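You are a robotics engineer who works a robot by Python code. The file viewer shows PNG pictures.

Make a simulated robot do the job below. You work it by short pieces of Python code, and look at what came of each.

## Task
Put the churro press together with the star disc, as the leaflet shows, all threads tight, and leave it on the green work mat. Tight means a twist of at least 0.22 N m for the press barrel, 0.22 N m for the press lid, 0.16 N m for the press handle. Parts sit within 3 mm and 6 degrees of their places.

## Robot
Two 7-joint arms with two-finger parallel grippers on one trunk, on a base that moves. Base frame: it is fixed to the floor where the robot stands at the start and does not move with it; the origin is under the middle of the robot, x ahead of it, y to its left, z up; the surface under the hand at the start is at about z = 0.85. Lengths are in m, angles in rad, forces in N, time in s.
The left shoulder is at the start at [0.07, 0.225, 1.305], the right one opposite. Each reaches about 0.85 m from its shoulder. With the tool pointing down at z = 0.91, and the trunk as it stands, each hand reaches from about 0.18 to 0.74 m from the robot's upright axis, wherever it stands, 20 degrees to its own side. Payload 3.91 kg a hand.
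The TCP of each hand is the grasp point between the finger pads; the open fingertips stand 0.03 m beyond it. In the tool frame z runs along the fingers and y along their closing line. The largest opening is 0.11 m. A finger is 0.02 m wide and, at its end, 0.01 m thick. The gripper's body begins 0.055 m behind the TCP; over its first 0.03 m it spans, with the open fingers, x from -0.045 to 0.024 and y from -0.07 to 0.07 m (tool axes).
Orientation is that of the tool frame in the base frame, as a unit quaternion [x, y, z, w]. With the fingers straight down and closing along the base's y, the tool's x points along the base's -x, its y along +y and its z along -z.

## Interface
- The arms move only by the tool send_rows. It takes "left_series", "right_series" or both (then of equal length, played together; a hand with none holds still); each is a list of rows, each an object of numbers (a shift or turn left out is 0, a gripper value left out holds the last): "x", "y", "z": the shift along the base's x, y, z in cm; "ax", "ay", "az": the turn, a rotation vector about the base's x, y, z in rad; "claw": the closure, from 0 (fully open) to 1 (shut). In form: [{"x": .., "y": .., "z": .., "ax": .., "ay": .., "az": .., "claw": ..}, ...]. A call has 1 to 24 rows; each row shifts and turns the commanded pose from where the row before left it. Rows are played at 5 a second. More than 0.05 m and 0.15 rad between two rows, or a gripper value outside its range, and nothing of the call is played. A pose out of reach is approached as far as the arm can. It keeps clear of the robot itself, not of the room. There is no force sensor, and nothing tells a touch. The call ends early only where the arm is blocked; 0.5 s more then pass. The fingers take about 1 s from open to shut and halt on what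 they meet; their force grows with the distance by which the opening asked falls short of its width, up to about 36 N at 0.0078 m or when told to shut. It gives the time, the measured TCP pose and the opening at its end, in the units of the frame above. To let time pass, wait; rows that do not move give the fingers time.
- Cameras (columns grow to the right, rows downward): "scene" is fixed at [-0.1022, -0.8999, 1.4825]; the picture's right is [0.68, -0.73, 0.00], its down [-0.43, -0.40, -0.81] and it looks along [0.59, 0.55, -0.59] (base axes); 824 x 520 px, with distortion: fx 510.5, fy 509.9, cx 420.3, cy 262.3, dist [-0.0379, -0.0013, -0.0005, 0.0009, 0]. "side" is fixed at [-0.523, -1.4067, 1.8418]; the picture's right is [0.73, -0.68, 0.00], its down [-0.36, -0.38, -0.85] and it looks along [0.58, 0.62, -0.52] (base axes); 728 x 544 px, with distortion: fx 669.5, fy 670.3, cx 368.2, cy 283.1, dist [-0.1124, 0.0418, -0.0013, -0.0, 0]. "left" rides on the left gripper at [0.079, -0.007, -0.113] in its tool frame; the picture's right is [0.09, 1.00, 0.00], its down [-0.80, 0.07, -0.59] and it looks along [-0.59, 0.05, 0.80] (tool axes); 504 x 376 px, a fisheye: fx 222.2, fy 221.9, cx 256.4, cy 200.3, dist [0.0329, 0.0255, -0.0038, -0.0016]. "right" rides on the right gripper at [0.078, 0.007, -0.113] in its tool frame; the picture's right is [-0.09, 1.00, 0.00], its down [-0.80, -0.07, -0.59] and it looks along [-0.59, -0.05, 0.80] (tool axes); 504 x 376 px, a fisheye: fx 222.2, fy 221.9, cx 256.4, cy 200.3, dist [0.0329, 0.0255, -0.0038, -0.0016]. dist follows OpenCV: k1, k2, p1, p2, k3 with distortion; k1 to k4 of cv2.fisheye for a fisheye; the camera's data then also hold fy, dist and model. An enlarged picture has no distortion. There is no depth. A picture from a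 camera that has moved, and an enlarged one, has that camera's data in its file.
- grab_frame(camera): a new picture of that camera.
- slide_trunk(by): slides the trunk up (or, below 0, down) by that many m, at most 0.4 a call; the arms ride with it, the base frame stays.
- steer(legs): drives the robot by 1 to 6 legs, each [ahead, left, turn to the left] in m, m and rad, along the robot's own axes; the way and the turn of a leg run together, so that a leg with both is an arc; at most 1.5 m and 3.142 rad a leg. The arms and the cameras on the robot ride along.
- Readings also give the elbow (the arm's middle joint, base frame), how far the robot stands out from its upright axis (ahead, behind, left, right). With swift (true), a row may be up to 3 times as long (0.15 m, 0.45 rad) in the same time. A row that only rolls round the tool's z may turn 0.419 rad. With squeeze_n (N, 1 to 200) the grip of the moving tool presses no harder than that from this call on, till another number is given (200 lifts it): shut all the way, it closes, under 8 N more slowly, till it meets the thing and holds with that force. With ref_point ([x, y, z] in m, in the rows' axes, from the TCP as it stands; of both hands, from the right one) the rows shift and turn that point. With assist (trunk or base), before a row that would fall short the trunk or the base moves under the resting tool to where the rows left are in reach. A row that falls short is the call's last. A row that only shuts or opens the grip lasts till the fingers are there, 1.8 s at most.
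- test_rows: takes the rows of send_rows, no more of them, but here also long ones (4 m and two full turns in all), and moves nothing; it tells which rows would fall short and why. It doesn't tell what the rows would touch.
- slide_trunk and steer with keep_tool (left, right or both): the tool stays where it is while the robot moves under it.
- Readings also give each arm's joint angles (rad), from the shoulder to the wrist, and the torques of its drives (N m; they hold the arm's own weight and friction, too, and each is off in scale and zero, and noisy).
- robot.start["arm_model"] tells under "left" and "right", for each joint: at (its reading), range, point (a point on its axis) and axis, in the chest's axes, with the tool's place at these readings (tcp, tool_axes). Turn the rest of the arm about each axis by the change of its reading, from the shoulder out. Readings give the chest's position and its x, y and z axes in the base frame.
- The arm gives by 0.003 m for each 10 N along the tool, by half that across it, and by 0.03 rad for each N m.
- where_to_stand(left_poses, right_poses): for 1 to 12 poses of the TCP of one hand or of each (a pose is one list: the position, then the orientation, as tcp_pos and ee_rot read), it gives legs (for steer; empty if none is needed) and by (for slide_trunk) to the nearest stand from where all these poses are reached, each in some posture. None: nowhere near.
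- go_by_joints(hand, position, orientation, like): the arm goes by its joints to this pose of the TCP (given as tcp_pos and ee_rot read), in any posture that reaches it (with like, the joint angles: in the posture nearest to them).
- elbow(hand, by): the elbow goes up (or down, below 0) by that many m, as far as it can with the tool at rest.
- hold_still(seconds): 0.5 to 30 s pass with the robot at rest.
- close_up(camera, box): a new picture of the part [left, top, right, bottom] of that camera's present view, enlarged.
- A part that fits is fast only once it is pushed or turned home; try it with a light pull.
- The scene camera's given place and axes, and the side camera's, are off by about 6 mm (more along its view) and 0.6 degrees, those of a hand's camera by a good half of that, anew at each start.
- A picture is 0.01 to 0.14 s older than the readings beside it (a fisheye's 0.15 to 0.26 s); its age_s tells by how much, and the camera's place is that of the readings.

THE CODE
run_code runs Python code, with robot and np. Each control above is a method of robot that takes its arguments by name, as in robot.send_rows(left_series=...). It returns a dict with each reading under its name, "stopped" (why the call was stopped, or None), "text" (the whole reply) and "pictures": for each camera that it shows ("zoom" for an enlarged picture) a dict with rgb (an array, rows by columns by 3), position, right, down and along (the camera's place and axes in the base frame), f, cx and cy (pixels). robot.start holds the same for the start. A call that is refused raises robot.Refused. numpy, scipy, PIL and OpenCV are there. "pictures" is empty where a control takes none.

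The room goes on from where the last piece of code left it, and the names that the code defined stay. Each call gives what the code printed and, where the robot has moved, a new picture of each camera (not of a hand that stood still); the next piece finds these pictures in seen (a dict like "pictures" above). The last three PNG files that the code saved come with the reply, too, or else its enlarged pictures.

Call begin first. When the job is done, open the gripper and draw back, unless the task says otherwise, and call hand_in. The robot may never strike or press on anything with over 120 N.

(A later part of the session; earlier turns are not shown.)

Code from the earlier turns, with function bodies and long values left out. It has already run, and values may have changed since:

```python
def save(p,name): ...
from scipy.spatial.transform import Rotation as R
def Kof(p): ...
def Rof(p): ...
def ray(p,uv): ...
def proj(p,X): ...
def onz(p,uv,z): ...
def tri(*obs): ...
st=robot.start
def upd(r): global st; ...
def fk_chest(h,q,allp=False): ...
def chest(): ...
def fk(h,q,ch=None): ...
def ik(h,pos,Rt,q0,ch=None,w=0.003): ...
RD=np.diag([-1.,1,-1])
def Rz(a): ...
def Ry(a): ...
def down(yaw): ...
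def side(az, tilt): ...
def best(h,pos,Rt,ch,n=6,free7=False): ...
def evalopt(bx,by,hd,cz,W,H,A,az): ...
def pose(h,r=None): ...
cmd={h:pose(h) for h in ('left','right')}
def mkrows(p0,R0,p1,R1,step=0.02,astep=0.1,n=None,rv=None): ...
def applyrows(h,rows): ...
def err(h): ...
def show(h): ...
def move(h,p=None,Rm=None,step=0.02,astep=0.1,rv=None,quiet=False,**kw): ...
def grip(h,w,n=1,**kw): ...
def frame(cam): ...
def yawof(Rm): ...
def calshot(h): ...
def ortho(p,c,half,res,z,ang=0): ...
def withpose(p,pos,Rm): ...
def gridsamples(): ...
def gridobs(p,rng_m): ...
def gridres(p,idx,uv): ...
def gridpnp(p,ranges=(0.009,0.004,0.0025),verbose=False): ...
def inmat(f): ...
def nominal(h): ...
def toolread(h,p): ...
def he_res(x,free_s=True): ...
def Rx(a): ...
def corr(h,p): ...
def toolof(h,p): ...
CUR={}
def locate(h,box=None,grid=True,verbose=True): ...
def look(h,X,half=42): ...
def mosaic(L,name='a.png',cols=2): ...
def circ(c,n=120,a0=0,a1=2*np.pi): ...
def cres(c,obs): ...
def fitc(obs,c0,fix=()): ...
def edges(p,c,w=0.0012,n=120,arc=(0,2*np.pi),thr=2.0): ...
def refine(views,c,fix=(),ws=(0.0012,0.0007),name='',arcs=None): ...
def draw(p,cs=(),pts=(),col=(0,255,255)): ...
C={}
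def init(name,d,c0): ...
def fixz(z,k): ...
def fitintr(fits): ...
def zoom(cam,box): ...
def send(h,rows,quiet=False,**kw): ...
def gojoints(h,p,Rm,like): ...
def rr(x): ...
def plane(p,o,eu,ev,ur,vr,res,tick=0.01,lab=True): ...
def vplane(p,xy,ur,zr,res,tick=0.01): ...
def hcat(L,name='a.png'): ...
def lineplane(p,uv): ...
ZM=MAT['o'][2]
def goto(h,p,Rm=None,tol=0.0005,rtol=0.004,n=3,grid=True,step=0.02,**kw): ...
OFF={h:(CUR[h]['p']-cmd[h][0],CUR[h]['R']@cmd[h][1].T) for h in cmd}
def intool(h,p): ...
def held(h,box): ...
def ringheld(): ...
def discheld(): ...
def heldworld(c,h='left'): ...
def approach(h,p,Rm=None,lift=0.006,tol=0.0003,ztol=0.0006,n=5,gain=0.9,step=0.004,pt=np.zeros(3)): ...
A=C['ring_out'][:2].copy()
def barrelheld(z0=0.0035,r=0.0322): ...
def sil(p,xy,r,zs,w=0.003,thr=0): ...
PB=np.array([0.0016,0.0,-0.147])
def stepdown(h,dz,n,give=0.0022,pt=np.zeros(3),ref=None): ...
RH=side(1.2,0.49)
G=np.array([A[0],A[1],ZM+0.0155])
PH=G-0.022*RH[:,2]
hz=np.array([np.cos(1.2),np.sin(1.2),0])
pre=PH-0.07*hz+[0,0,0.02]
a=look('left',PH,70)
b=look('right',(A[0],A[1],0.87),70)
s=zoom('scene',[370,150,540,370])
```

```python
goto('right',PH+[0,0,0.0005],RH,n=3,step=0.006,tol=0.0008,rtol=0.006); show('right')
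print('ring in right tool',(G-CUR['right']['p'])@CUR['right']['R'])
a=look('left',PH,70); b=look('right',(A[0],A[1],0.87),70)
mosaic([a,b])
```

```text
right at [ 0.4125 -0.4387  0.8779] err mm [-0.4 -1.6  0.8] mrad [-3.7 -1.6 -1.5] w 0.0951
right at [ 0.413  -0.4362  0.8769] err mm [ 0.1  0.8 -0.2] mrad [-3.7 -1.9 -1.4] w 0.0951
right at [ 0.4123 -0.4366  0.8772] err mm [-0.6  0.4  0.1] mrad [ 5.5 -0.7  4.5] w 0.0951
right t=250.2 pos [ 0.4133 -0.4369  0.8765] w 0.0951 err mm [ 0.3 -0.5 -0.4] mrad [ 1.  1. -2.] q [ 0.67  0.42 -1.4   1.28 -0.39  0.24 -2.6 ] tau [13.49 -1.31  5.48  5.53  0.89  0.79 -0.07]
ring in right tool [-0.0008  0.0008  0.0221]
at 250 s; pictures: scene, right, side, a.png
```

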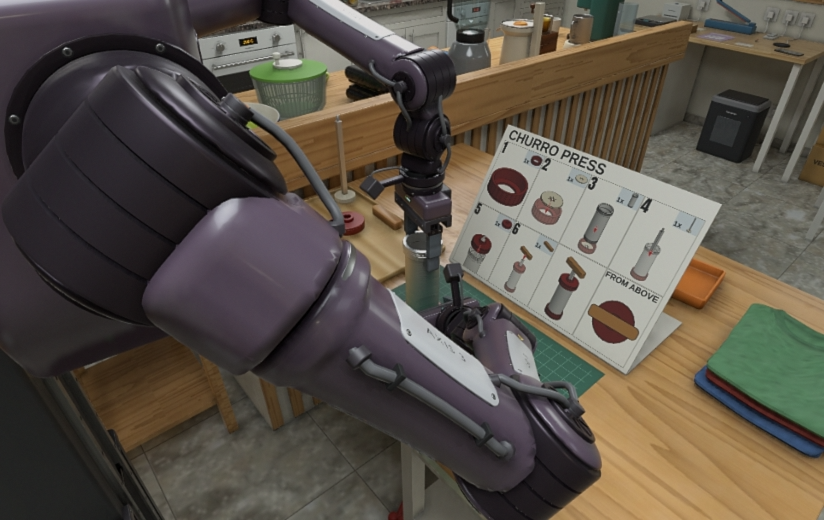

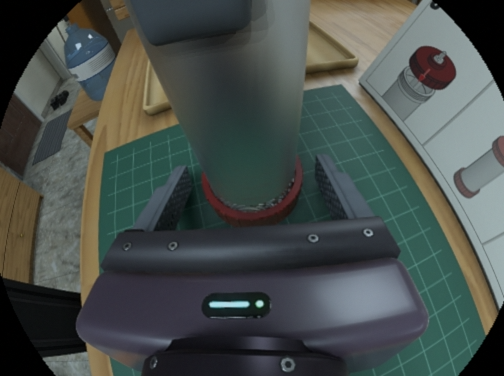

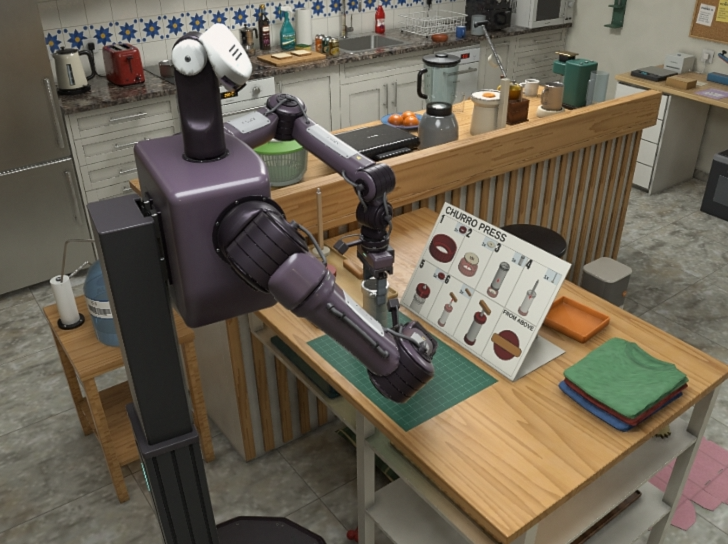

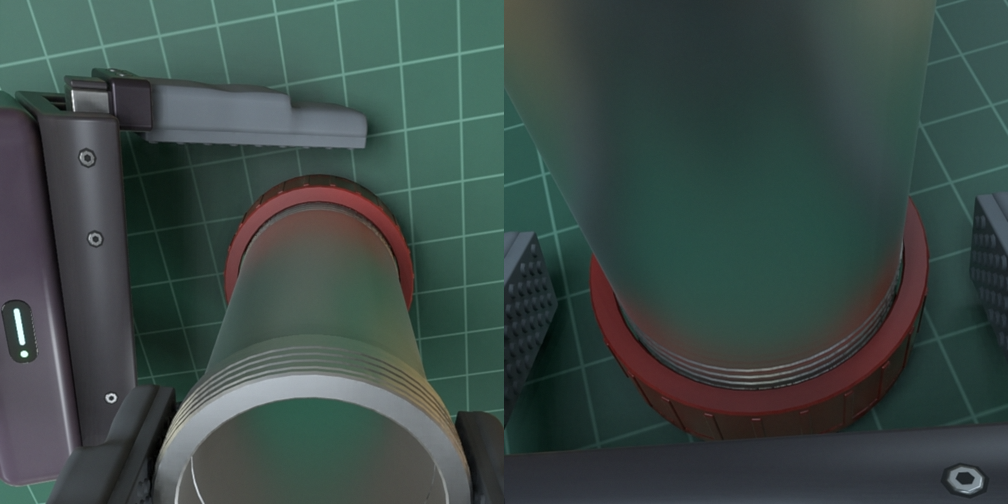

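```python
grip('right',0,n=4,squeeze_n=200)
locate('right'); locate('left')
b=look('right',(A[0],A[1],0.87),70); b0=b
c=refine([b],C['ring_out'],fix=(2,3),name='ring',arcs=[(1.2+1.7,1.2+4.6)])
LOG=[]
def turn(h,total,dstep,pitch,pt,tmax=0.2,t0=-0.04,every=5,verbose=True):
    """turn about the upright through tool point pt; negative = clockwise from above; stops when the wrist torque passes tmax"""
    n=int(round(abs(total)/dstep)); d=total/n; taus=[]
    for i in range(n):
        p0,R0=cmd[h]; ax=p0+R0@(RD@np.r_[pt[:2],0]); Q=Rz(d)
        p1=ax+Q@(p0-ax)+[0,0,pitch*d/(2*np.pi)]
        send(h,mkrows(p0,R0,p1,Q@R0,n=int(np.ceil(abs(d)/0.149))),quiet=True)
        tq=st[h+'_joint torques'][6]-t0; taus.append(round(tq,2)); stop=abs(tq)>tmax
        if stop or (i+1)%every==0 or i==n-1:
            c=locate(h,verbose=False); e=c['p']-cmd[h][0]; P=c['p']+c['R']@(RD@pt)
            LOG.append((yawof(c['R']),c['p'][2],tq))
            if verbose: print('q7 %.2f'%st[h+'_joint angles'][6],'z %.4f'%c['p'][2],'pt',P[:2],'off',np.round(e*1000,1),'tilt',np.round(c['R'][:2,2]*1000,0),'t1 %.1f t3 %.1f'%(st[h+'_joint torques'][0],st[h+'_joint torques'][2]),'t7',taus,'after %.2f'%(st[h+'_joint torques'][6]-t0),'w',st[h+'_width']); taus=[]
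        if stop: return False
    return True
turn('left',-1.5,0.1,0.003,PB)
locate('right'); b=look('right',(A[0],A[1],0.87),70); mosaic([b0,b])
```

```text
right t=251.6 pos [ 0.4135 -0.4368  0.8762] w 0.0705 err mm [ 0.5 -0.4 -0.7] mrad [ 1.  1. -2.] q [ 0.67  0.42 -1.4   1.28 -0.39  0.24 -2.6 ] tau [13.13 -1.65  5.39  6.74  0.67  1.01 -0.05]
right grid n 90 tool [ 0.4125 -0.4365  0.877 ] vs cmd mm [-0.5 -0.   0.1] mrad [-1.7  0.9 -2.6] vs read [-0.2  0.5  0.8]
left grid n 434 tool [ 0.4187 -0.4183  1.0143] vs cmd mm [1.8 2.6 2.1] mrad [-9.9 -1.7 -1.5] vs read [-0.  -0.5 -0.7]
ring [ 0.4193 -0.4183  0.8723  0.0359] D=71.90 [(103, 0.14)]
q7 2.24 z 1.0141 pt [ 0.4199 -0.4192] off [1.8 2.2 2.1] tilt [-2.  0.] t1 20.1 t3 9.0 t7 [-0.07, -0.06, -0.07, -0.05, -0.03] after -0.06 w 0.065
q7 1.77 z 1.0138 pt [ 0.4195 -0.419 ] off [1.1 2.8 2.1] tilt [-0. -2.] t1 20.2 t3 7.7 t7 [-0.02, 0.01, -0.07, -0.03, -0.03] after 0.02 w 0.0649
q7 1.28 z 1.0136 pt [ 0.4195 -0.4186] off [1.5 3.  2.1] tilt [-3. -1.] t1 20.3 t3 7.4 t7 [-0.06, 0.02, -0.09, -0.05, -0.04] after -0.01 w 0.0651
right grid n 91 tool [ 0.4124 -0.4363  0.8771] vs cmd mm [-0.6  0.2  0.3] mrad [-4.1  2.6 -3. ] vs read [-0.1  0.3  0.6]
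at 263 s; pictures: scene, right, left, side, a.png
```

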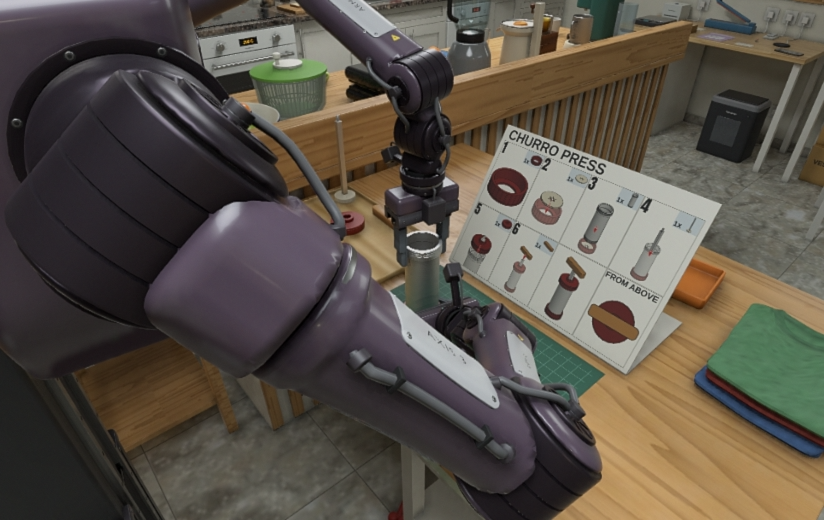

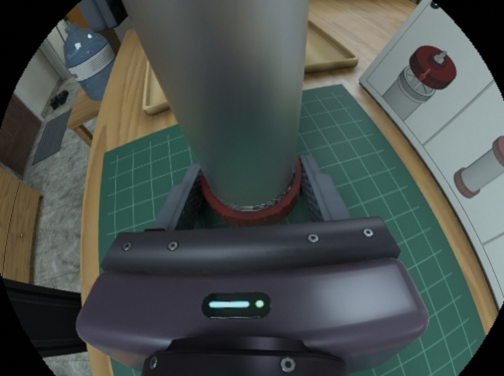

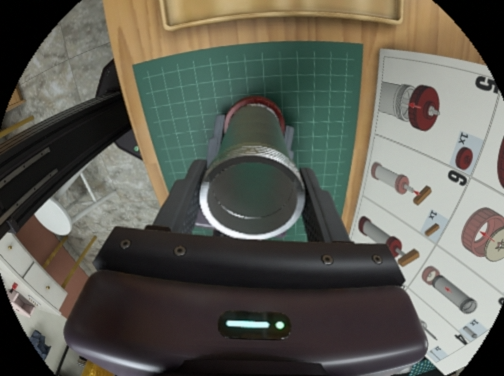

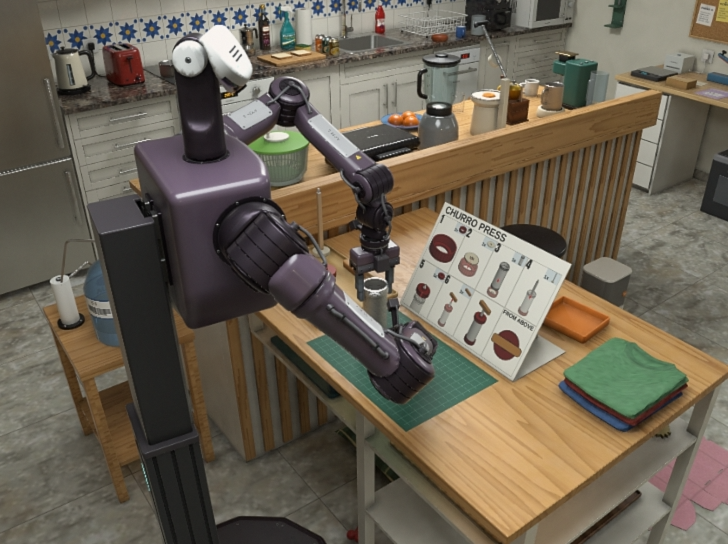

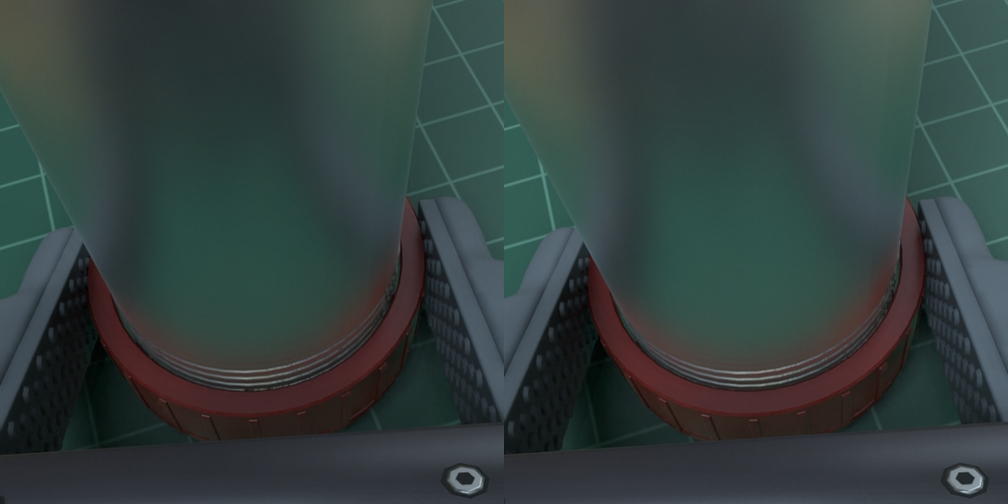

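```python
print(turn('left',-4.0,0.1,0.003,PB))
locate('right'); b=look('right',(A[0],A[1],0.87),70); mosaic([b0,b])
```

```text
q7 0.81 z 1.0133 pt [ 0.4197 -0.4187] off [1.3 2.2 2. ] tilt [0. 4.] t1 21.4 t3 8.6 t7 [-0.03, 0.0, -0.04, -0.08, -0.03] after 0.04 w 0.0651
q7 0.34 z 1.0131 pt [ 0.4196 -0.4193] off [0.8 1.4 2.1] tilt [2. 5.] t1 22.2 t3 10.0 t7 [-0.05, -0.09, -0.02, -0.03, -0.03] after 0.00 w 0.0651
q7 -0.16 z 1.0129 pt [ 0.4197 -0.4194] off [1.1 1.3 2.2] tilt [1. 6.] t1 23.1 t3 10.2 t7 [-0.03, -0.05, -0.08, -0.05, -0.03] after -0.01 w 0.0651
q7 -0.67 z 1.0125 pt [ 0.4196 -0.4189] off [1.1 2.7 2. ] tilt [ 1. -1.] t1 22.6 t3 8.8 t7 [-0.04, -0.05, -0.06, -0.06, 0.0] after 0.00 w 0.0651
q7 -1.16 z 1.0123 pt [ 0.4195 -0.4187] off [0.7 2.8 2. ] tilt [ 3. -1.] t1 21.7 t3 9.9 t7 [-0.04, -0.03, -0.02, -0.07, -0.01] after -0.02 w 0.0651
q7 -1.66 z 1.0122 pt [ 0.4192 -0.4199] off [0.8 2.  2.2] tilt [-0. -3.] t1 23.1 t3 11.0 t7 [-0.05, -0.06, -0.06, -0.02, -0.05] after -0.02 w 0.0651
q7 -2.17 z 1.0119 pt [ 0.4196 -0.4192] off [1.5 2.2 2.1] tilt [-3.  0.] t1 22.9 t3 9.6 t7 [-0.05, -0.03, -0.07, -0.06, -0.01] after -0.01 w 0.0651
q7 -2.63 z 1.0118 pt [ 0.4193 -0.4192] off [1.1 1.6 2.2] tilt [-2.  5.] t1 23.2 t3 10.2 t7 [-0.03, -0.07, -0.04, -0.05, -0.06] after -0.04 w 0.0651
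True
right grid n 87 tool [ 0.4122 -0.4369  0.8771] vs cmd mm [-0.8 -0.5  0.3] mrad [ 3.8 -1.2 -1.7] vs read [0.6 0.5 0.5]
at 291 s; pictures: scene, left, side, a.png
```

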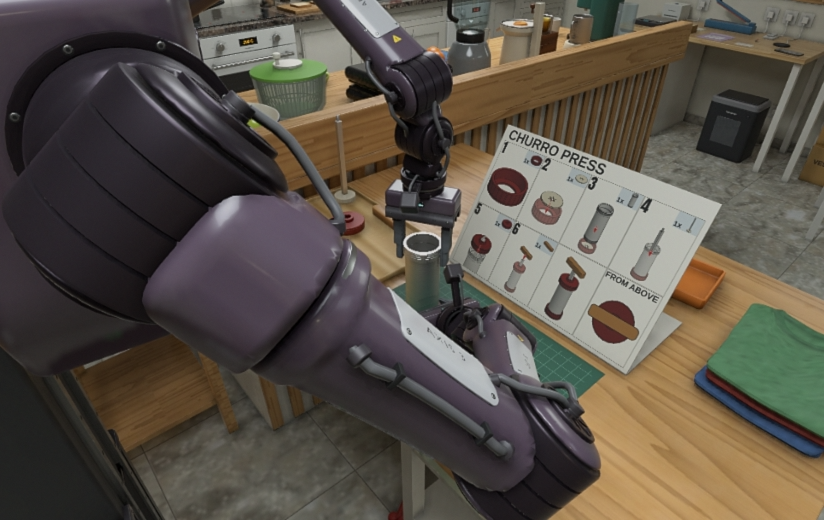

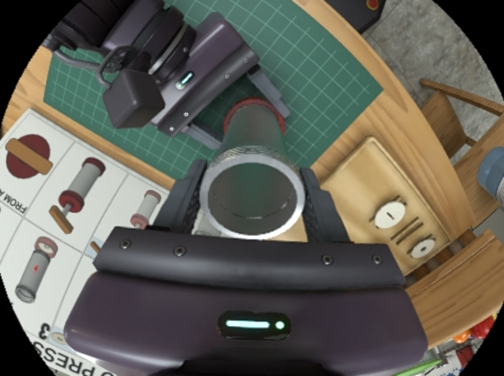

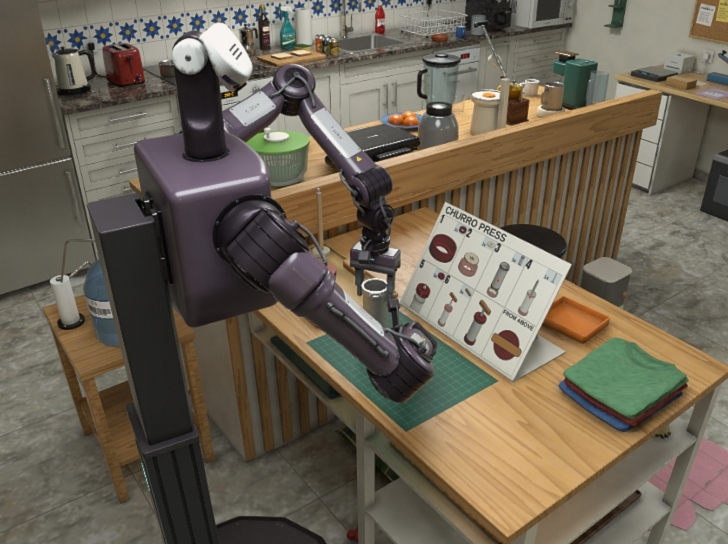

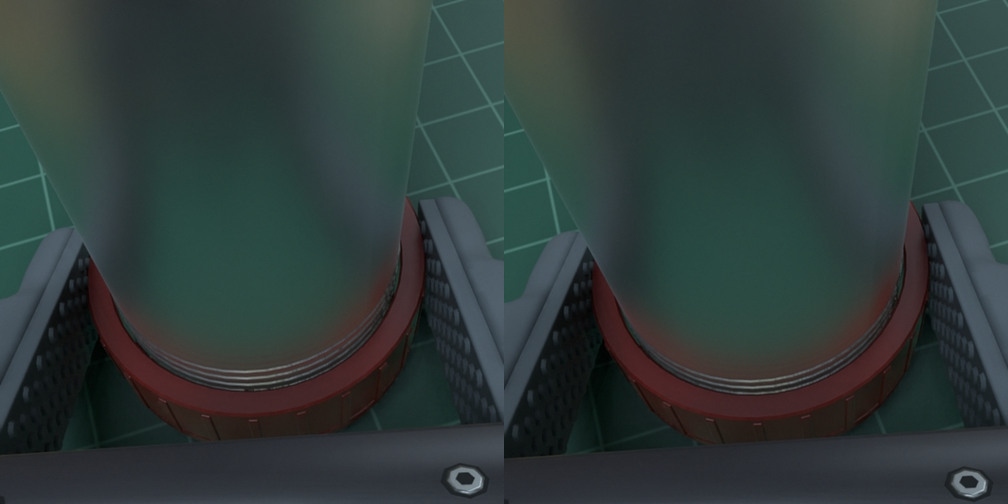

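```python
def rewind(h,ang,wopen,pt,relief=0.002,newp=None):
    move(h,cmd[h][0]+[0,0,relief],quiet=True)
    grip(h,wopen,n=2,quiet=True)
    p0,R0=cmd[h]; ax=p0+R0@(RD@np.r_[pt[:2],0])
    n=int(np.ceil(abs(ang)/0.14))
    send(h,mkrows(p0,R0,ax,None,n=n,rv=np.array([0,0,ang])),quiet=True)
    c=locate(h); OFF[h]=(c['p']-cmd[h][0],c['R']@cmd[h][1].T); return c
rewind('left',5.45,0.082,PB)
z2,c2=barrelheld(); print(heldworld(c2))
c=refine([z2],np.r_[c2[:2],0.003,0.0277],fix=(2,),name='inner'); print(heldworld(c))
mosaic([draw(z2,[c2,c]),look('right',(A[0],A[1],0.87),70)])
```

```text
left grid n 495 tool [ 0.4181 -0.4194  1.0142] vs cmd mm [-0.3  2.1  2.6] mrad [-11.    5.    4.8] vs read [ 0.4 -0.6 -0.2]
barrel in tool [0.0008 0.0012 0.0016 0.0322] D=64.40 [(116, 0.09)]
[ 0.4193 -0.4186  1.0158  0.0322]
inner [-0.0002  0.0011  0.003   0.0274] D=54.86 [(102, 0.06)]
[ 0.4184 -0.4183  1.0172  0.0274]
at 301 s; pictures: scene, left, side, a.png
```

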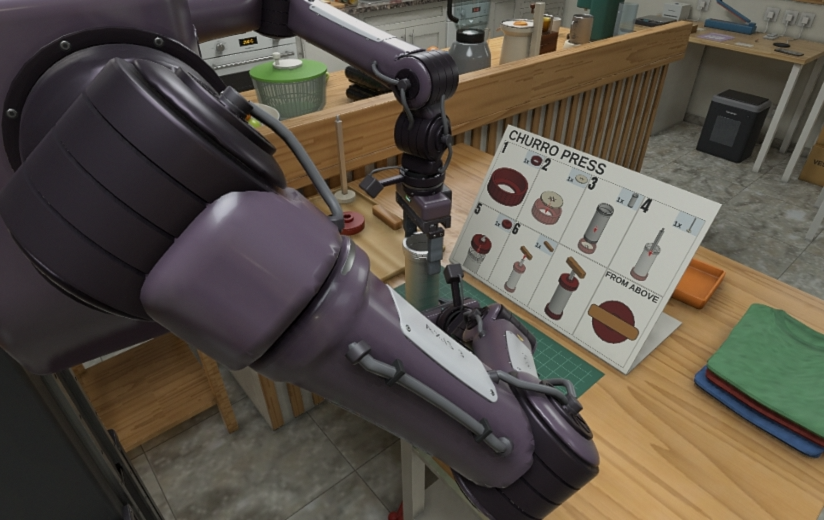

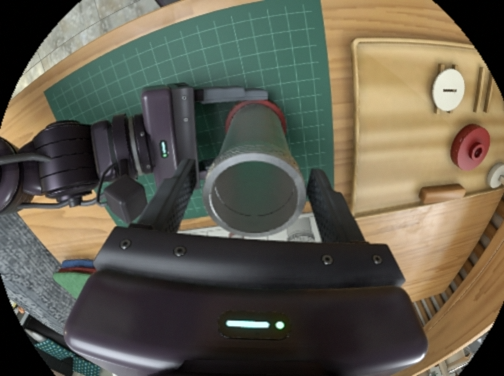

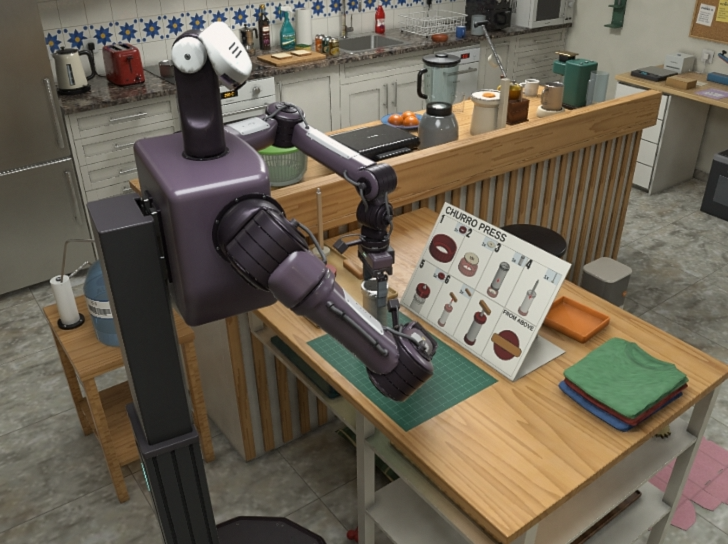

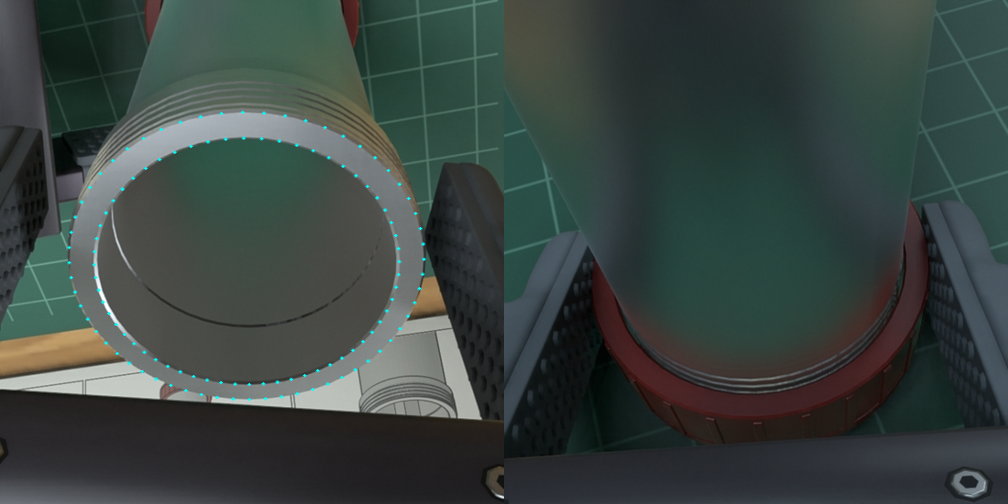

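```python
goto('left',(0.4194,-0.4187,1.011),down(-0.35),n=2,step=0.004,tol=0.0006,rtol=0.006)
grip('left',0,n=4,squeeze_n=34)
z2,c2=barrelheld(); locate('left')
PB2=np.r_[c2[0],0,-0.146]
print(turn('left',-5.5,0.1,0.003,PB2))
mosaic([b0,look('right',(A[0],A[1],0.87),70)])
```

```text
left at [ 0.4192 -0.4189  1.0116] err mm [-0.2 -0.2  0.6] mrad [ 3.6 -0.4 -5.4] w 0.0822
left t=304.0 pos [ 0.4175 -0.4184  1.0116] w 0.0651 err mm [-2.2  2.4  3.2] mrad [-8.  9.  1.] q [ 1.55  0.54 -1.83  1.75 -1.31 -0.07  2.67] tau [21.58 -1.52 10.36  0.19  0.42  0.14 -0.01]
barrel in tool [ 0.0005 -0.0002  0.004   0.0322] D=64.40 [(108, 0.12)]
left grid n 479 tool [ 0.4192 -0.4189  1.0117] vs cmd mm [-0.6  1.9  3.3] mrad [-6.1  7.9 -0.6] vs read [ 0.9 -0.2  0. ]
q7 2.20 z 1.0115 pt [ 0.4195 -0.419 ] off [-0.8  1.2  3.4] tilt [1. 5.] t1 20.9 t3 10.7 t7 [-0.04, -0.02, -0.01, 0.01, 0.04] after -0.06 w 0.0651
q7 1.72 z 1.0114 pt [ 0.4199 -0.4193] off [-0.6  1.1  3.4] tilt [2. 4.] t1 22.5 t3 11.4 t7 [-0.04, -0.04, 0.02, 0.0, 0.0] after 0.01 w 0.0651
q7 1.23 z 1.0111 pt [ 0.4199 -0.4198] off [0.  1.2 3.4] tilt [-2. -1.] t1 22.6 t3 11.3 t7 [-0.03, -0.05, -0.01, -0.06, -0.04] after -0.01 w 0.0651
q7 0.77 z 1.0111 pt [ 0.4192 -0.4203] off [-1.1  0.3  3.6] tilt [1. 2.] t1 22.0 t3 11.2 t7 [-0.01, -0.03, -0.02, -0.07, -0.04] after -0.02 w 0.0651
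q7 0.29 z 1.0107 pt [ 0.4186 -0.42  ] off [-1.1  0.7  3.5] tilt [-3.  2.] t1 22.3 t3 11.5 t7 [-0.03, -0.02, -0.04, -0.06, -0.08] after -0.03 w 0.0651
q7 -0.17 z 1.0107 pt [ 0.4186 -0.4186] off [-1.2  1.6  3.8] tilt [-3.  5.] t1 24.8 t3 11.2 t7 [-0.04, 0.03, -0.03, -0.05, 0.01] after -0.03 w 0.0651
q7 -0.67 z 1.0108 pt [ 0.4189 -0.4184] off [-0.7  2.   4. ] tilt [-4.  4.] t1 24.9 t3 10.8 t7 [-0.03, -0.05, -0.03, -0.08, -0.08] after -0.03 w 0.0651
q7 -1.17 z 1.0098 pt [ 0.4191 -0.4185] off [-0.5  2.2  3.3] tilt [-4.  1.] t1 25.1 t3 10.1 t7 [-0.08, -0.06, -0.02, -0.06, -0.06] after 0.00 w 0.0651
q7 -1.66 z 1.0100 pt [ 0.4192 -0.4185] off [-0.7  1.9  3.7] tilt [-2.  3.] t1 23.9 t3 10.0 t7 [-0.06, -0.06, -0.04, -0.02, -0.04] after -0.02 w 0.0651
q7 -2.16 z 1.0108 pt [ 0.419  -0.4189] off [-1.   1.4  4.8] tilt [-1.  5.] t1 24.9 t3 11.1 t7 [0.01, -0.07, -0.05, -0.09, -0.05] after -0.01 w 0.0651
q7 -2.63 z 1.0108 pt [ 0.4196 -0.4185] off [0.2 1.7 5. ] tilt [-5.  5.] t1 25.5 t3 10.3 t7 [-0.08, 0.01, -0.06, -0.05, -0.07] after -0.01 w 0.0651
True
at 342 s; pictures: scene, left, side, a.png
```

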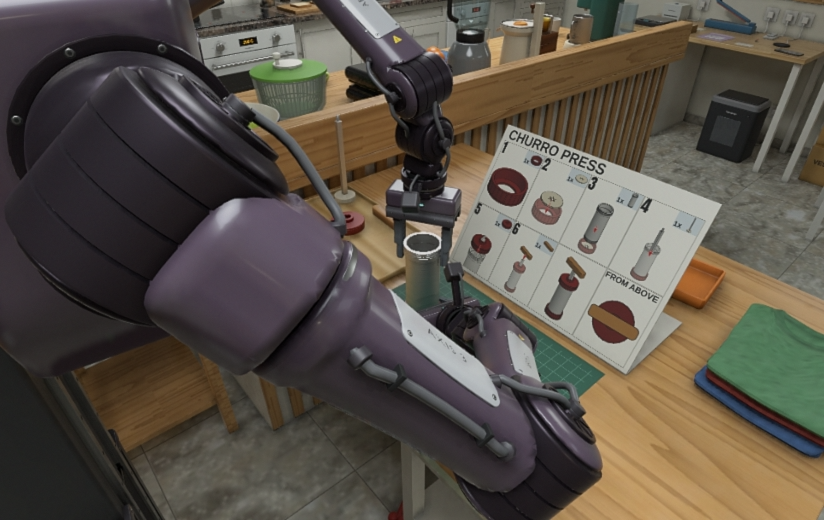

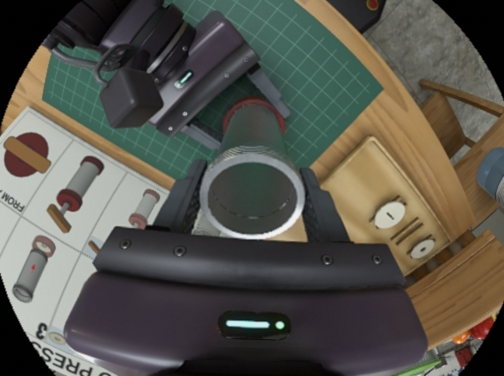

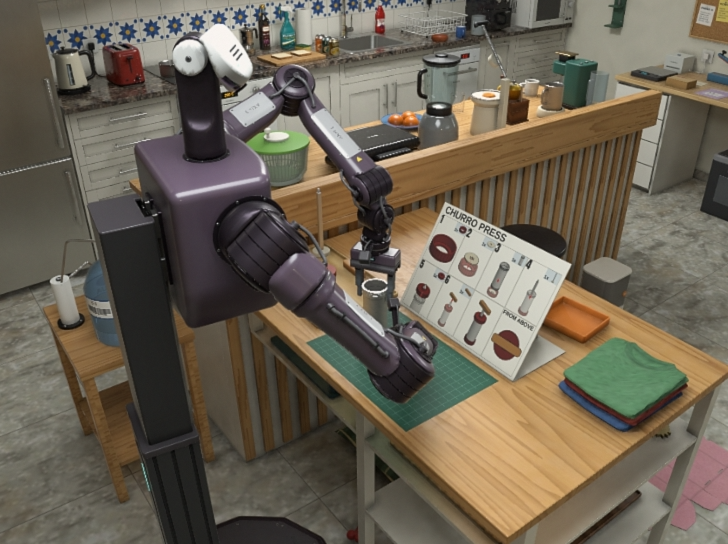

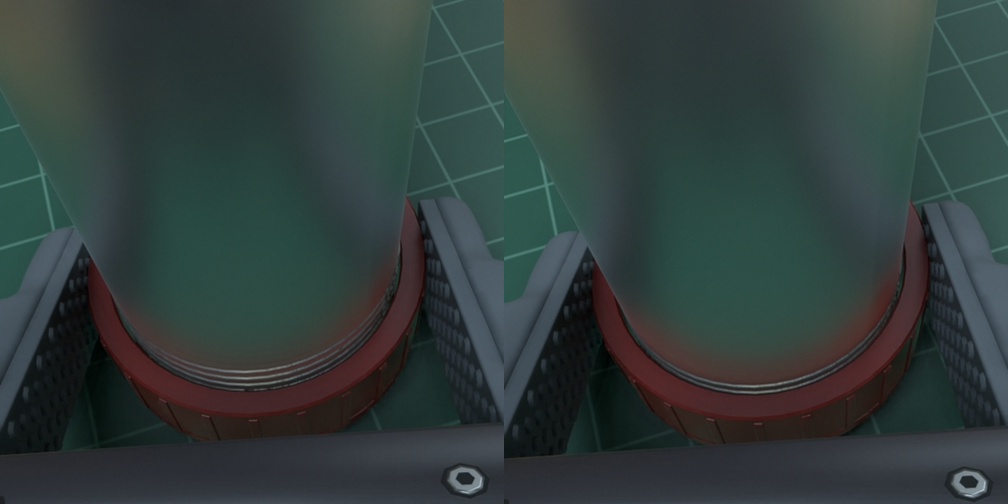

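```python
locate('right'); show('right')
def mkrows(p0,R0,p1,R1,step=0.02,astep=0.1,n=None,rv=None):
    d=np.array(p1)-p0
    if rv is None: rv=R.from_matrix(R1@R0.T).as_rotvec()
    if n is None: n=max(1,int(np.ceil(max(np.linalg.norm(d)/step,np.linalg.norm(rv)/astep)-1e-9)))
    k=np.arange(n+1)[:,None]/n
    D=np.diff(np.round(k*d*100,2),axis=0); W=np.diff(np.round(k*rv,3),axis=0)
    return [dict(x=round(float(a[0]),2),y=round(float(a[1]),2),z=round(float(a[2]),2),ax=round(float(w[0]),3),ay=round(float(w[1]),3),az=round(float(w[2]),3)) for a,w in zip(D,W)]
move('left',cmd['left'][0]+[0,0,-0.003]); locate('left'); locate('right'); show('right')
b=look('right',(A[0],A[1],0.87),70); c=refine([b],C['ring_out'],fix=(3,),name='ring',arcs=[(1.2+1.7,1.2+4.6)])
z2,c2=barrelheld(); print(heldworld(c2))
import inspect
try: print(inspect.getsource(type(robot))[:200])
except Exception as e: pass
```

```text
right grid n 89 tool [ 0.4133 -0.4364  0.8785] vs cmd mm [0.3 0.1 1.6] mrad [ 3.2  0.4 -3. ] vs read [ 0.4 -0.3  0.3]
right t=342.6 pos [ 0.4141 -0.4357  0.8789] w 0.0704 err mm [1.1 0.7 2. ] mrad [ 2. -1. -2.] q [ 0.67  0.42 -1.4   1.28 -0.39  0.24 -2.6 ] tau [11.6  -0.08  3.85  3.7   0.24  0.03 -0.12]
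left t=343.8 pos [ 0.4203 -0.4184  1.0093] w 0.0651 err mm [0.6 2.7 6.5] mrad [-11.   2.   9.] q [ 1.92  0.37 -2.33  1.83 -0.89  0.18 -2.63] tau [22.98  1.43  6.98 -1.64 -0.63  0.06 -0.04]
left grid n 360 tool [ 0.4195 -0.4186  1.0092] vs cmd mm [-0.2  2.5  6.4] mrad [-12.4   0.9   6.3] vs read [-0.5 -0.2 -0.1]
right grid n 89 tool [ 0.4128 -0.4363  0.877 ] vs cmd mm [-0.2  0.1  0.2] mrad [-2.6  0.8 -3.6] vs read [0.3 1.1 0.2]
right t=344.8 pos [ 0.4135 -0.4367  0.8771] w 0.0704 err mm [ 0.5 -0.3  0.2] mrad [-2.  1. -1.] q [ 0.67  0.42 -1.4   1.28 -0.39  0.24 -2.6 ] tau [12.14  0.34  4.45  4.34  0.36  0.39 -0.05]
ring [ 0.4199 -0.4176  0.8698  0.0359] D=71.90 [(96, 0.14)]
barrel in tool [ 0.0003 -0.0003  0.0041  0.0322] D=64.40 [(115, 0.13)]
[ 0.4199 -0.4187  1.0132  0.0322]
class Robot:
    Refused = Refused

    def __init__(self):
        self._n = 0

    def _answer(self):
        while not os.p
at 345 s; pictures: scene, side, 737_zoom.png, 738_zoom.png, 739_zoom.png
```

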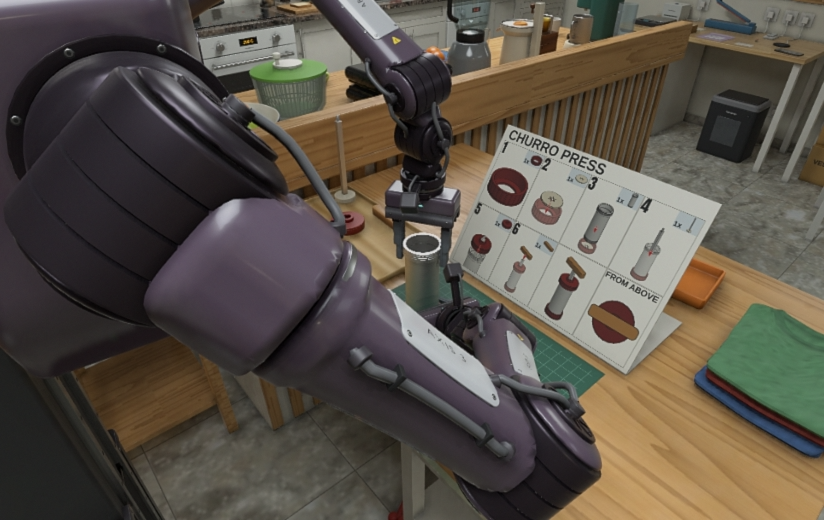

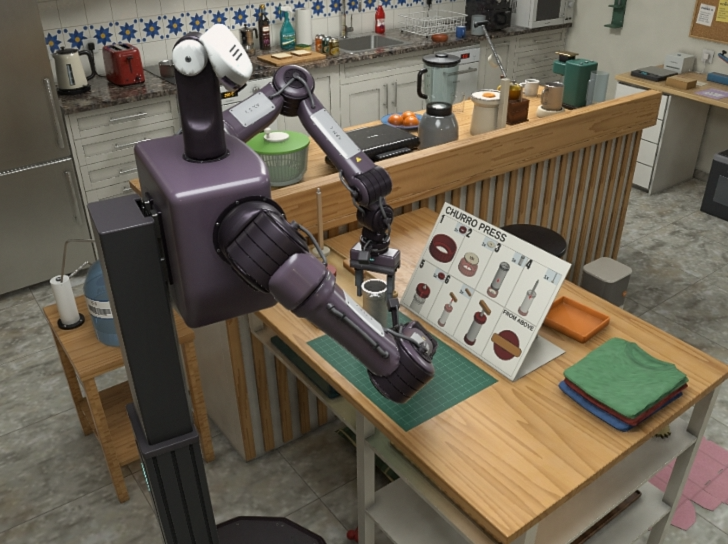

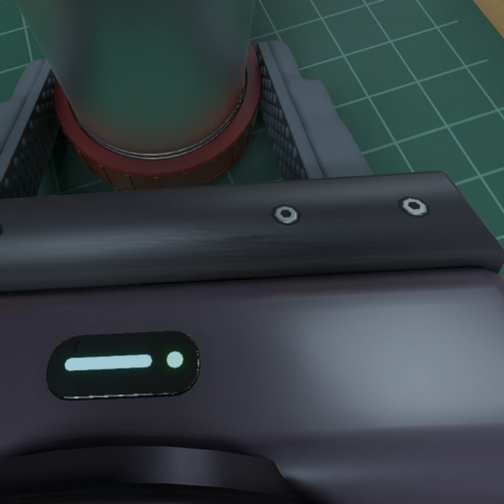

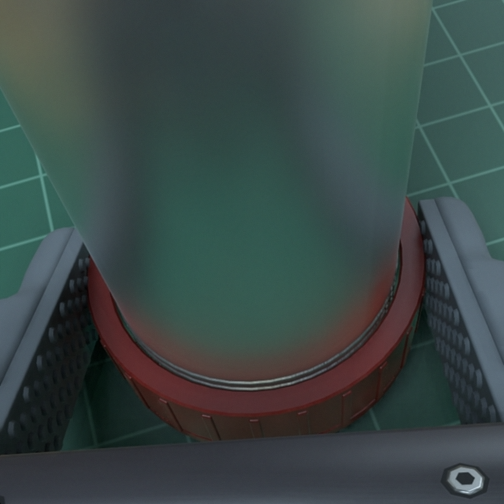

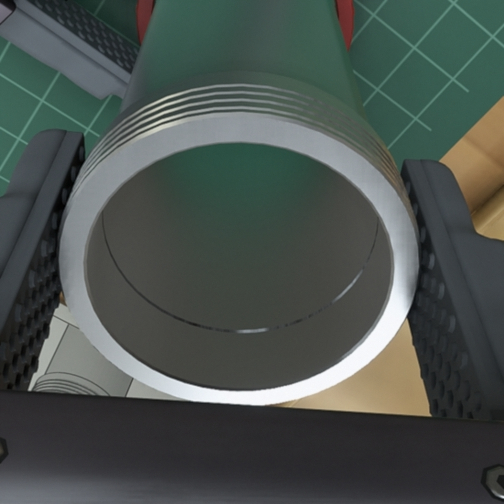

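```python
def turn(h,total,dstep,pitch,pt,tmax=0.2,t0=-0.04,every=5,verbose=True):
    n=int(round(abs(total)/dstep)); d=round(total/n,3); taus=[]
    pi,R0=cmd[h]; ax=pi+R0@(RD@np.r_[pt[:2],0]); Q=Rz(d)
    for i in range(n):
        pi=ax+Q@(pi-ax)+[0,0,pitch*d/(2*np.pi)]
        rem=(pi-cmd[h][0])*100; rem=np.where(abs(rem)>=0.02,np.round(rem,2),0)
        send(h,[dict(x=float(rem[0]),y=float(rem[1]),z=float(rem[2]),az=d)],quiet=True)
        tq=st[h+'_joint torques'][6]-t0; taus.append(round(tq,2)); stop=abs(tq)>tmax
        if stop or (i+1)%every==0 or i==n-1:
            c=locate(h,verbose=False); e=c['p']-cmd[h][0]; P=c['p']+c['R']@(RD@pt)
            lag=R.from_matrix(c['R']@cmd[h][1].T).as_rotvec()[2]
            if verbose: print('q7 %.2f'%st[h+'_joint angles'][6],'z %.4f'%c['p'][2],'pt',P[:2],'off',np.round(e*1000,1),'lag %.0f'%(lag*1000),'tilt',np.round(c['R'][:2,2]*1000,0),'t1 %.1f t3 %.1f'%(st[h+'_joint torques'][0],st[h+'_joint torques'][2]),'t7',taus,'after %.2f'%(st[h+'_joint torques'][6]-t0),'w',st[h+'_width']); taus=[]
        if stop: return False
    return True
rewind('left',5.5,0.082,PB2,relief=0.0005)
goto('left',(0.4195,-0.4186,1.009),down(-0.35),n=2,step=0.004,tol=0.0007,rtol=0.006)
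grip('left',0,n=4,squeeze_n=30)
z2,c2=barrelheld(); locate('left')
PB2=np.r_[c2[0],0,-0.146]
move('left',cmd['left'][0]+[0,0,-0.0007],quiet=True)
print(turn('left',-5.5,0.1,0.003,PB2))
locate('right'); mosaic([b0,look('right',(A[0],A[1],0.87),70)])
```

```text
left grid n 463 tool [ 0.4194 -0.4194  1.0086] vs cmd mm [-0.7  1.5  5.3] mrad [-7.3  8.7  3.6] vs read [ 0.2 -0.9  0.5]
left at [ 0.4196 -0.4197  1.0092] err mm [ 0.1 -1.1  0.2] mrad [ 3.1 -8.1 -2. ] w 0.0822
left at [ 0.4199 -0.418   1.0087] err mm [ 0.4  0.6 -0.3] mrad [-2.8 -0.6 -1.9] w 0.0822
left t=360.0 pos [ 0.4203 -0.4183  1.0094] w 0.0652 err mm [0.2 0.7 5.9] mrad [-8.  4.  6.] q [ 1.56  0.55 -1.85  1.76 -1.28 -0.06  2.68] tau [20.78  1.41  8.99 -0.03 -0.42 -0.01 -0.04]
barrel in tool [-0.0001 -0.0004  0.0039  0.0322] D=64.40 [(110, 0.18)]
left grid n 473 tool [ 0.4199 -0.4179  1.0095] vs cmd mm [-0.2  1.1  6. ] mrad [-7.8  3.7  6.5] vs read [-0.3  0.1  0.2]
q7 2.19 z 1.0092 pt [ 0.4197 -0.4183] off [-0.1  0.9  6.6] lag 4 tilt [-2. -2.] t1 19.6 t3 8.5 t7 [-0.03, -0.01, -0.03, -0.03, -0.08] after -0.01 w 0.0652
q7 1.72 z 1.0089 pt [ 0.4203 -0.4191] off [0.3 0.2 6.5] lag 6 tilt [-1. -2.] t1 20.4 t3 8.8 t7 [0.03, -0.06, -0.01, -0.04, -0.04] after -0.03 w 0.0652
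q7 1.24 z 1.0086 pt [ 0.4198 -0.4184] off [-0.2  0.7  6.4] lag 3 tilt [-1. -1.] t1 20.6 t3 9.3 t7 [-0.05, -0.06, -0.06, -0.03, -0.01] after -0.02 w 0.0652
q7 0.76 z 1.0084 pt [ 0.4199 -0.4187] off [-0.6  0.5  6.4] lag 2 tilt [ 2. -1.] t1 19.6 t3 8.3 t7 [-0.01, -0.03, -0.03, -0.05, -0.03] after 0.00 w 0.0652
q7 0.30 z 1.0081 pt [ 0.4198 -0.4189] off [-0.6  0.2  6.3] lag 2 tilt [ 2. -1.] t1 18.9 t3 6.7 t7 [-0.01, -0.05, -0.03, -0.04, -0.05] after -0.05 w 0.0652
q7 -0.17 z 1.0079 pt [ 0.4196 -0.4189] off [-0.9  0.5  6.5] lag 3 tilt [ 2. -2.] t1 20.0 t3 6.8 t7 [-0.02, -0.03, -0.04, -0.07, -0.03] after -0.01 w 0.0652
q7 -0.67 z 1.0076 pt [ 0.4195 -0.4188] off [-0.8  0.7  6.4] lag 6 tilt [ 1. -3.] t1 19.3 t3 6.4 t7 [-0.03, -0.08, -0.02, -0.05, -0.02] after -0.03 w 0.0652
q7 -1.17 z 1.0075 pt [ 0.4195 -0.4188] off [-0.8  0.7  6.5] lag 8 tilt [ 1. -3.] t1 19.5 t3 5.9 t7 [-0.07, -0.03, -0.02, -0.05, -0.04] after -0.06 w 0.0652
q7 -1.67 z 1.0073 pt [ 0.4195 -0.4185] off [-0.9  0.7  6.5] lag 4 tilt [ 2. -1.] t1 19.4 t3 5.9 t7 [-0.07, -0.01, -0.06, -0.03, -0.07] after 0.02 w 0.0652
q7 -2.19 z 1.0070 pt [ 0.4195 -0.4189] off [-0.8  0.7  6.4] lag 2 tilt [ 1. -4.] t1 21.0 t3 7.3 t7 [-0.07, -0.03, 0.02, -0.03, -0.03] after 0.01 w 0.0652
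q7 -2.65 z 1.0068 pt [ 0.4197 -0.4189] off [-0.   0.6  6.6] lag 9 tilt [-2. -3.] t1 21.8 t3 7.6 t7 [-0.04, -0.07, -0.09, -0.03, -0.04] after 0.00 w 0.0652
True
right grid n 90 tool [ 0.4126 -0.4366  0.8771] vs cmd mm [-0.4 -0.2  0.2] mrad [ 0.5  2.7 -1.9] vs read [0.7 0.1 0.7]
at 397 s; pictures: scene, side, a.png
```

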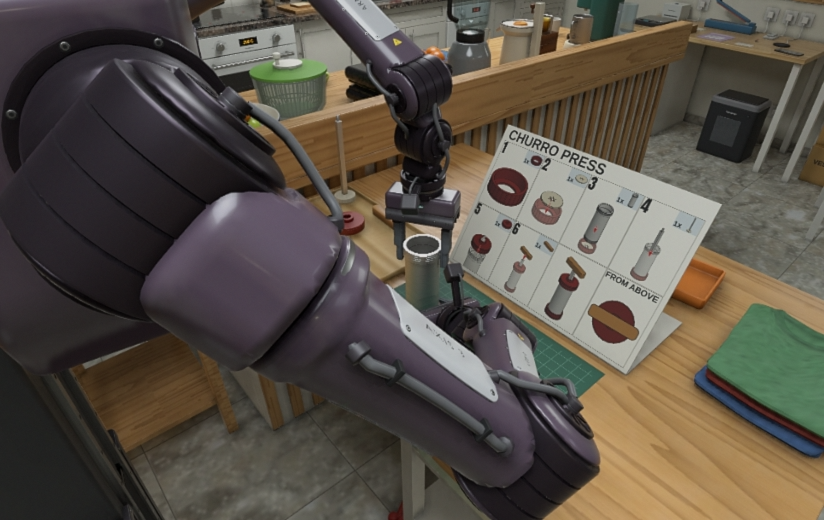

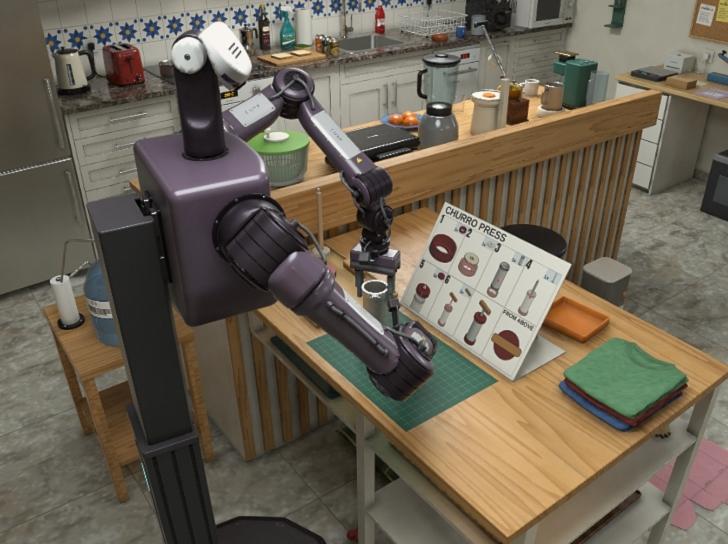

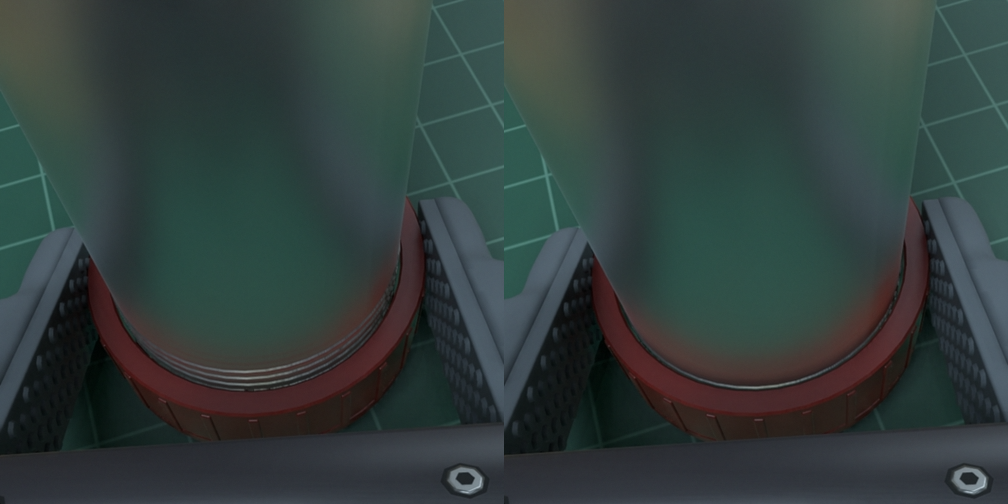

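```python
rewind('left',5.5,0.082,PB2,relief=0.0008)
goto('left',(0.4196,-0.4187,1.0065),down(-0.35),n=2,step=0.004,tol=0.0007,rtol=0.006)
grip('left',0,n=4,squeeze_n=30)
z2,c2=barrelheld(); locate('left')
PB2=np.r_[c2[0],0,-0.146]
move('left',cmd['left'][0]+[0,0,-0.0005],quiet=True)
print(turn('left',-4.0,0.04,0.003,PB2,tmax=0.16,every=10))
locate('right'); b1=look('right',(A[0],A[1],0.87),70); mosaic([b0,b1])
```

```text
left grid n 472 tool [ 0.4207 -0.4179  1.0073] vs cmd mm [0.7 1.1 6.4] mrad [-5.3  5.6  7.9] vs read [-0.  -0.   0.6]
left at [ 0.4193 -0.4186  1.0066] err mm [-0.3  0.1  0.1] mrad [-1.9 -6.9 -3.6] w 0.0822
left at [ 0.4194 -0.4194  1.0062] err mm [-0.2 -0.7 -0.3] mrad [-1.8  4.5  2.2] w 0.0822
left t=411.2 pos [ 0.4203 -0.4186  1.0063] w 0.0651 err mm [1.1 1.3 6.2] mrad [-8.  5.  6.] q [ 1.53  0.55 -1.83  1.74 -1.3  -0.08  2.67] tau [22.   -0.12 10.51  1.18  0.14  0.3  -0.06]
barrel in tool [-0.001  -0.0003  0.005   0.0322] D=64.40 [(113, 0.11)]
left grid n 448 tool [ 0.4203 -0.4191  1.0056] vs cmd mm [1.  0.8 5.5] mrad [-9.   5.3  6.3] vs read [ 0.2 -0.3  0. ]
q7 2.28 z 1.0055 pt [ 0.418  -0.4181] off [0.6 1.9 5.9] lag 10 tilt [-6. -4.] t1 20.6 t3 9.1 t7 [-0.01, -0.05, -0.03, -0.04, -0.06, -0.04, -0.06, -0.04, -0.03, -0.04] after -0.05 w 0.0651
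q7 1.91 z 1.0052 pt [ 0.4187 -0.418 ] off [1.1 1.  5.8] lag 10 tilt [-5.  3.] t1 21.7 t3 10.2 t7 [-0.08, -0.05, -0.02, -0.04, -0.02, -0.01, -0.01, -0.05, -0.03, -0.05] after 0.00 w 0.0651
q7 1.52 z 1.0051 pt [ 0.4186 -0.4177] off [0.6 1.  5.9] lag 9 tilt [-2.  6.] t1 21.1 t3 10.2 t7 [-0.04, -0.07, -0.03, -0.02, -0.03, -0.05, -0.03, -0.07, 0.0, -0.05] after -0.05 w 0.0651
q7 1.16 z 1.0049 pt [ 0.4188 -0.4183] off [-0.1  1.1  5.9] lag 12 tilt [4. 1.] t1 20.6 t3 9.7 t7 [-0.04, -0.04, -0.04, -0.03, -0.04, -0.01, -0.04, 0.01, -0.04, 0.01] after -0.04 w 0.0651
q7 0.77 z 1.0046 pt [ 0.4192 -0.4184] off [0.3 0.7 5.8] lag 13 tilt [4. 4.] t1 20.2 t3 9.2 t7 [-0.02, -0.04, -0.05, -0.07, -0.03, -0.03, -0.03, -0.06, -0.08, -0.11] after -0.08 w 0.0651
q7 0.69 z 1.0046 pt [ 0.4193 -0.4184] off [0.5 0.6 5.8] lag 15 tilt [3. 4.] t1 20.2 t3 8.6 t7 [-0.13, -0.17] after -0.14 w 0.0651
False
right grid n 91 tool [ 0.4116 -0.4369  0.8769] vs cmd mm [-1.4 -0.4  0.1] mrad [-1.3 -4.1 -5.5] vs read [ 1.6 -0.6  0. ]
at 440 s; pictures: scene, left, side, a.png
```

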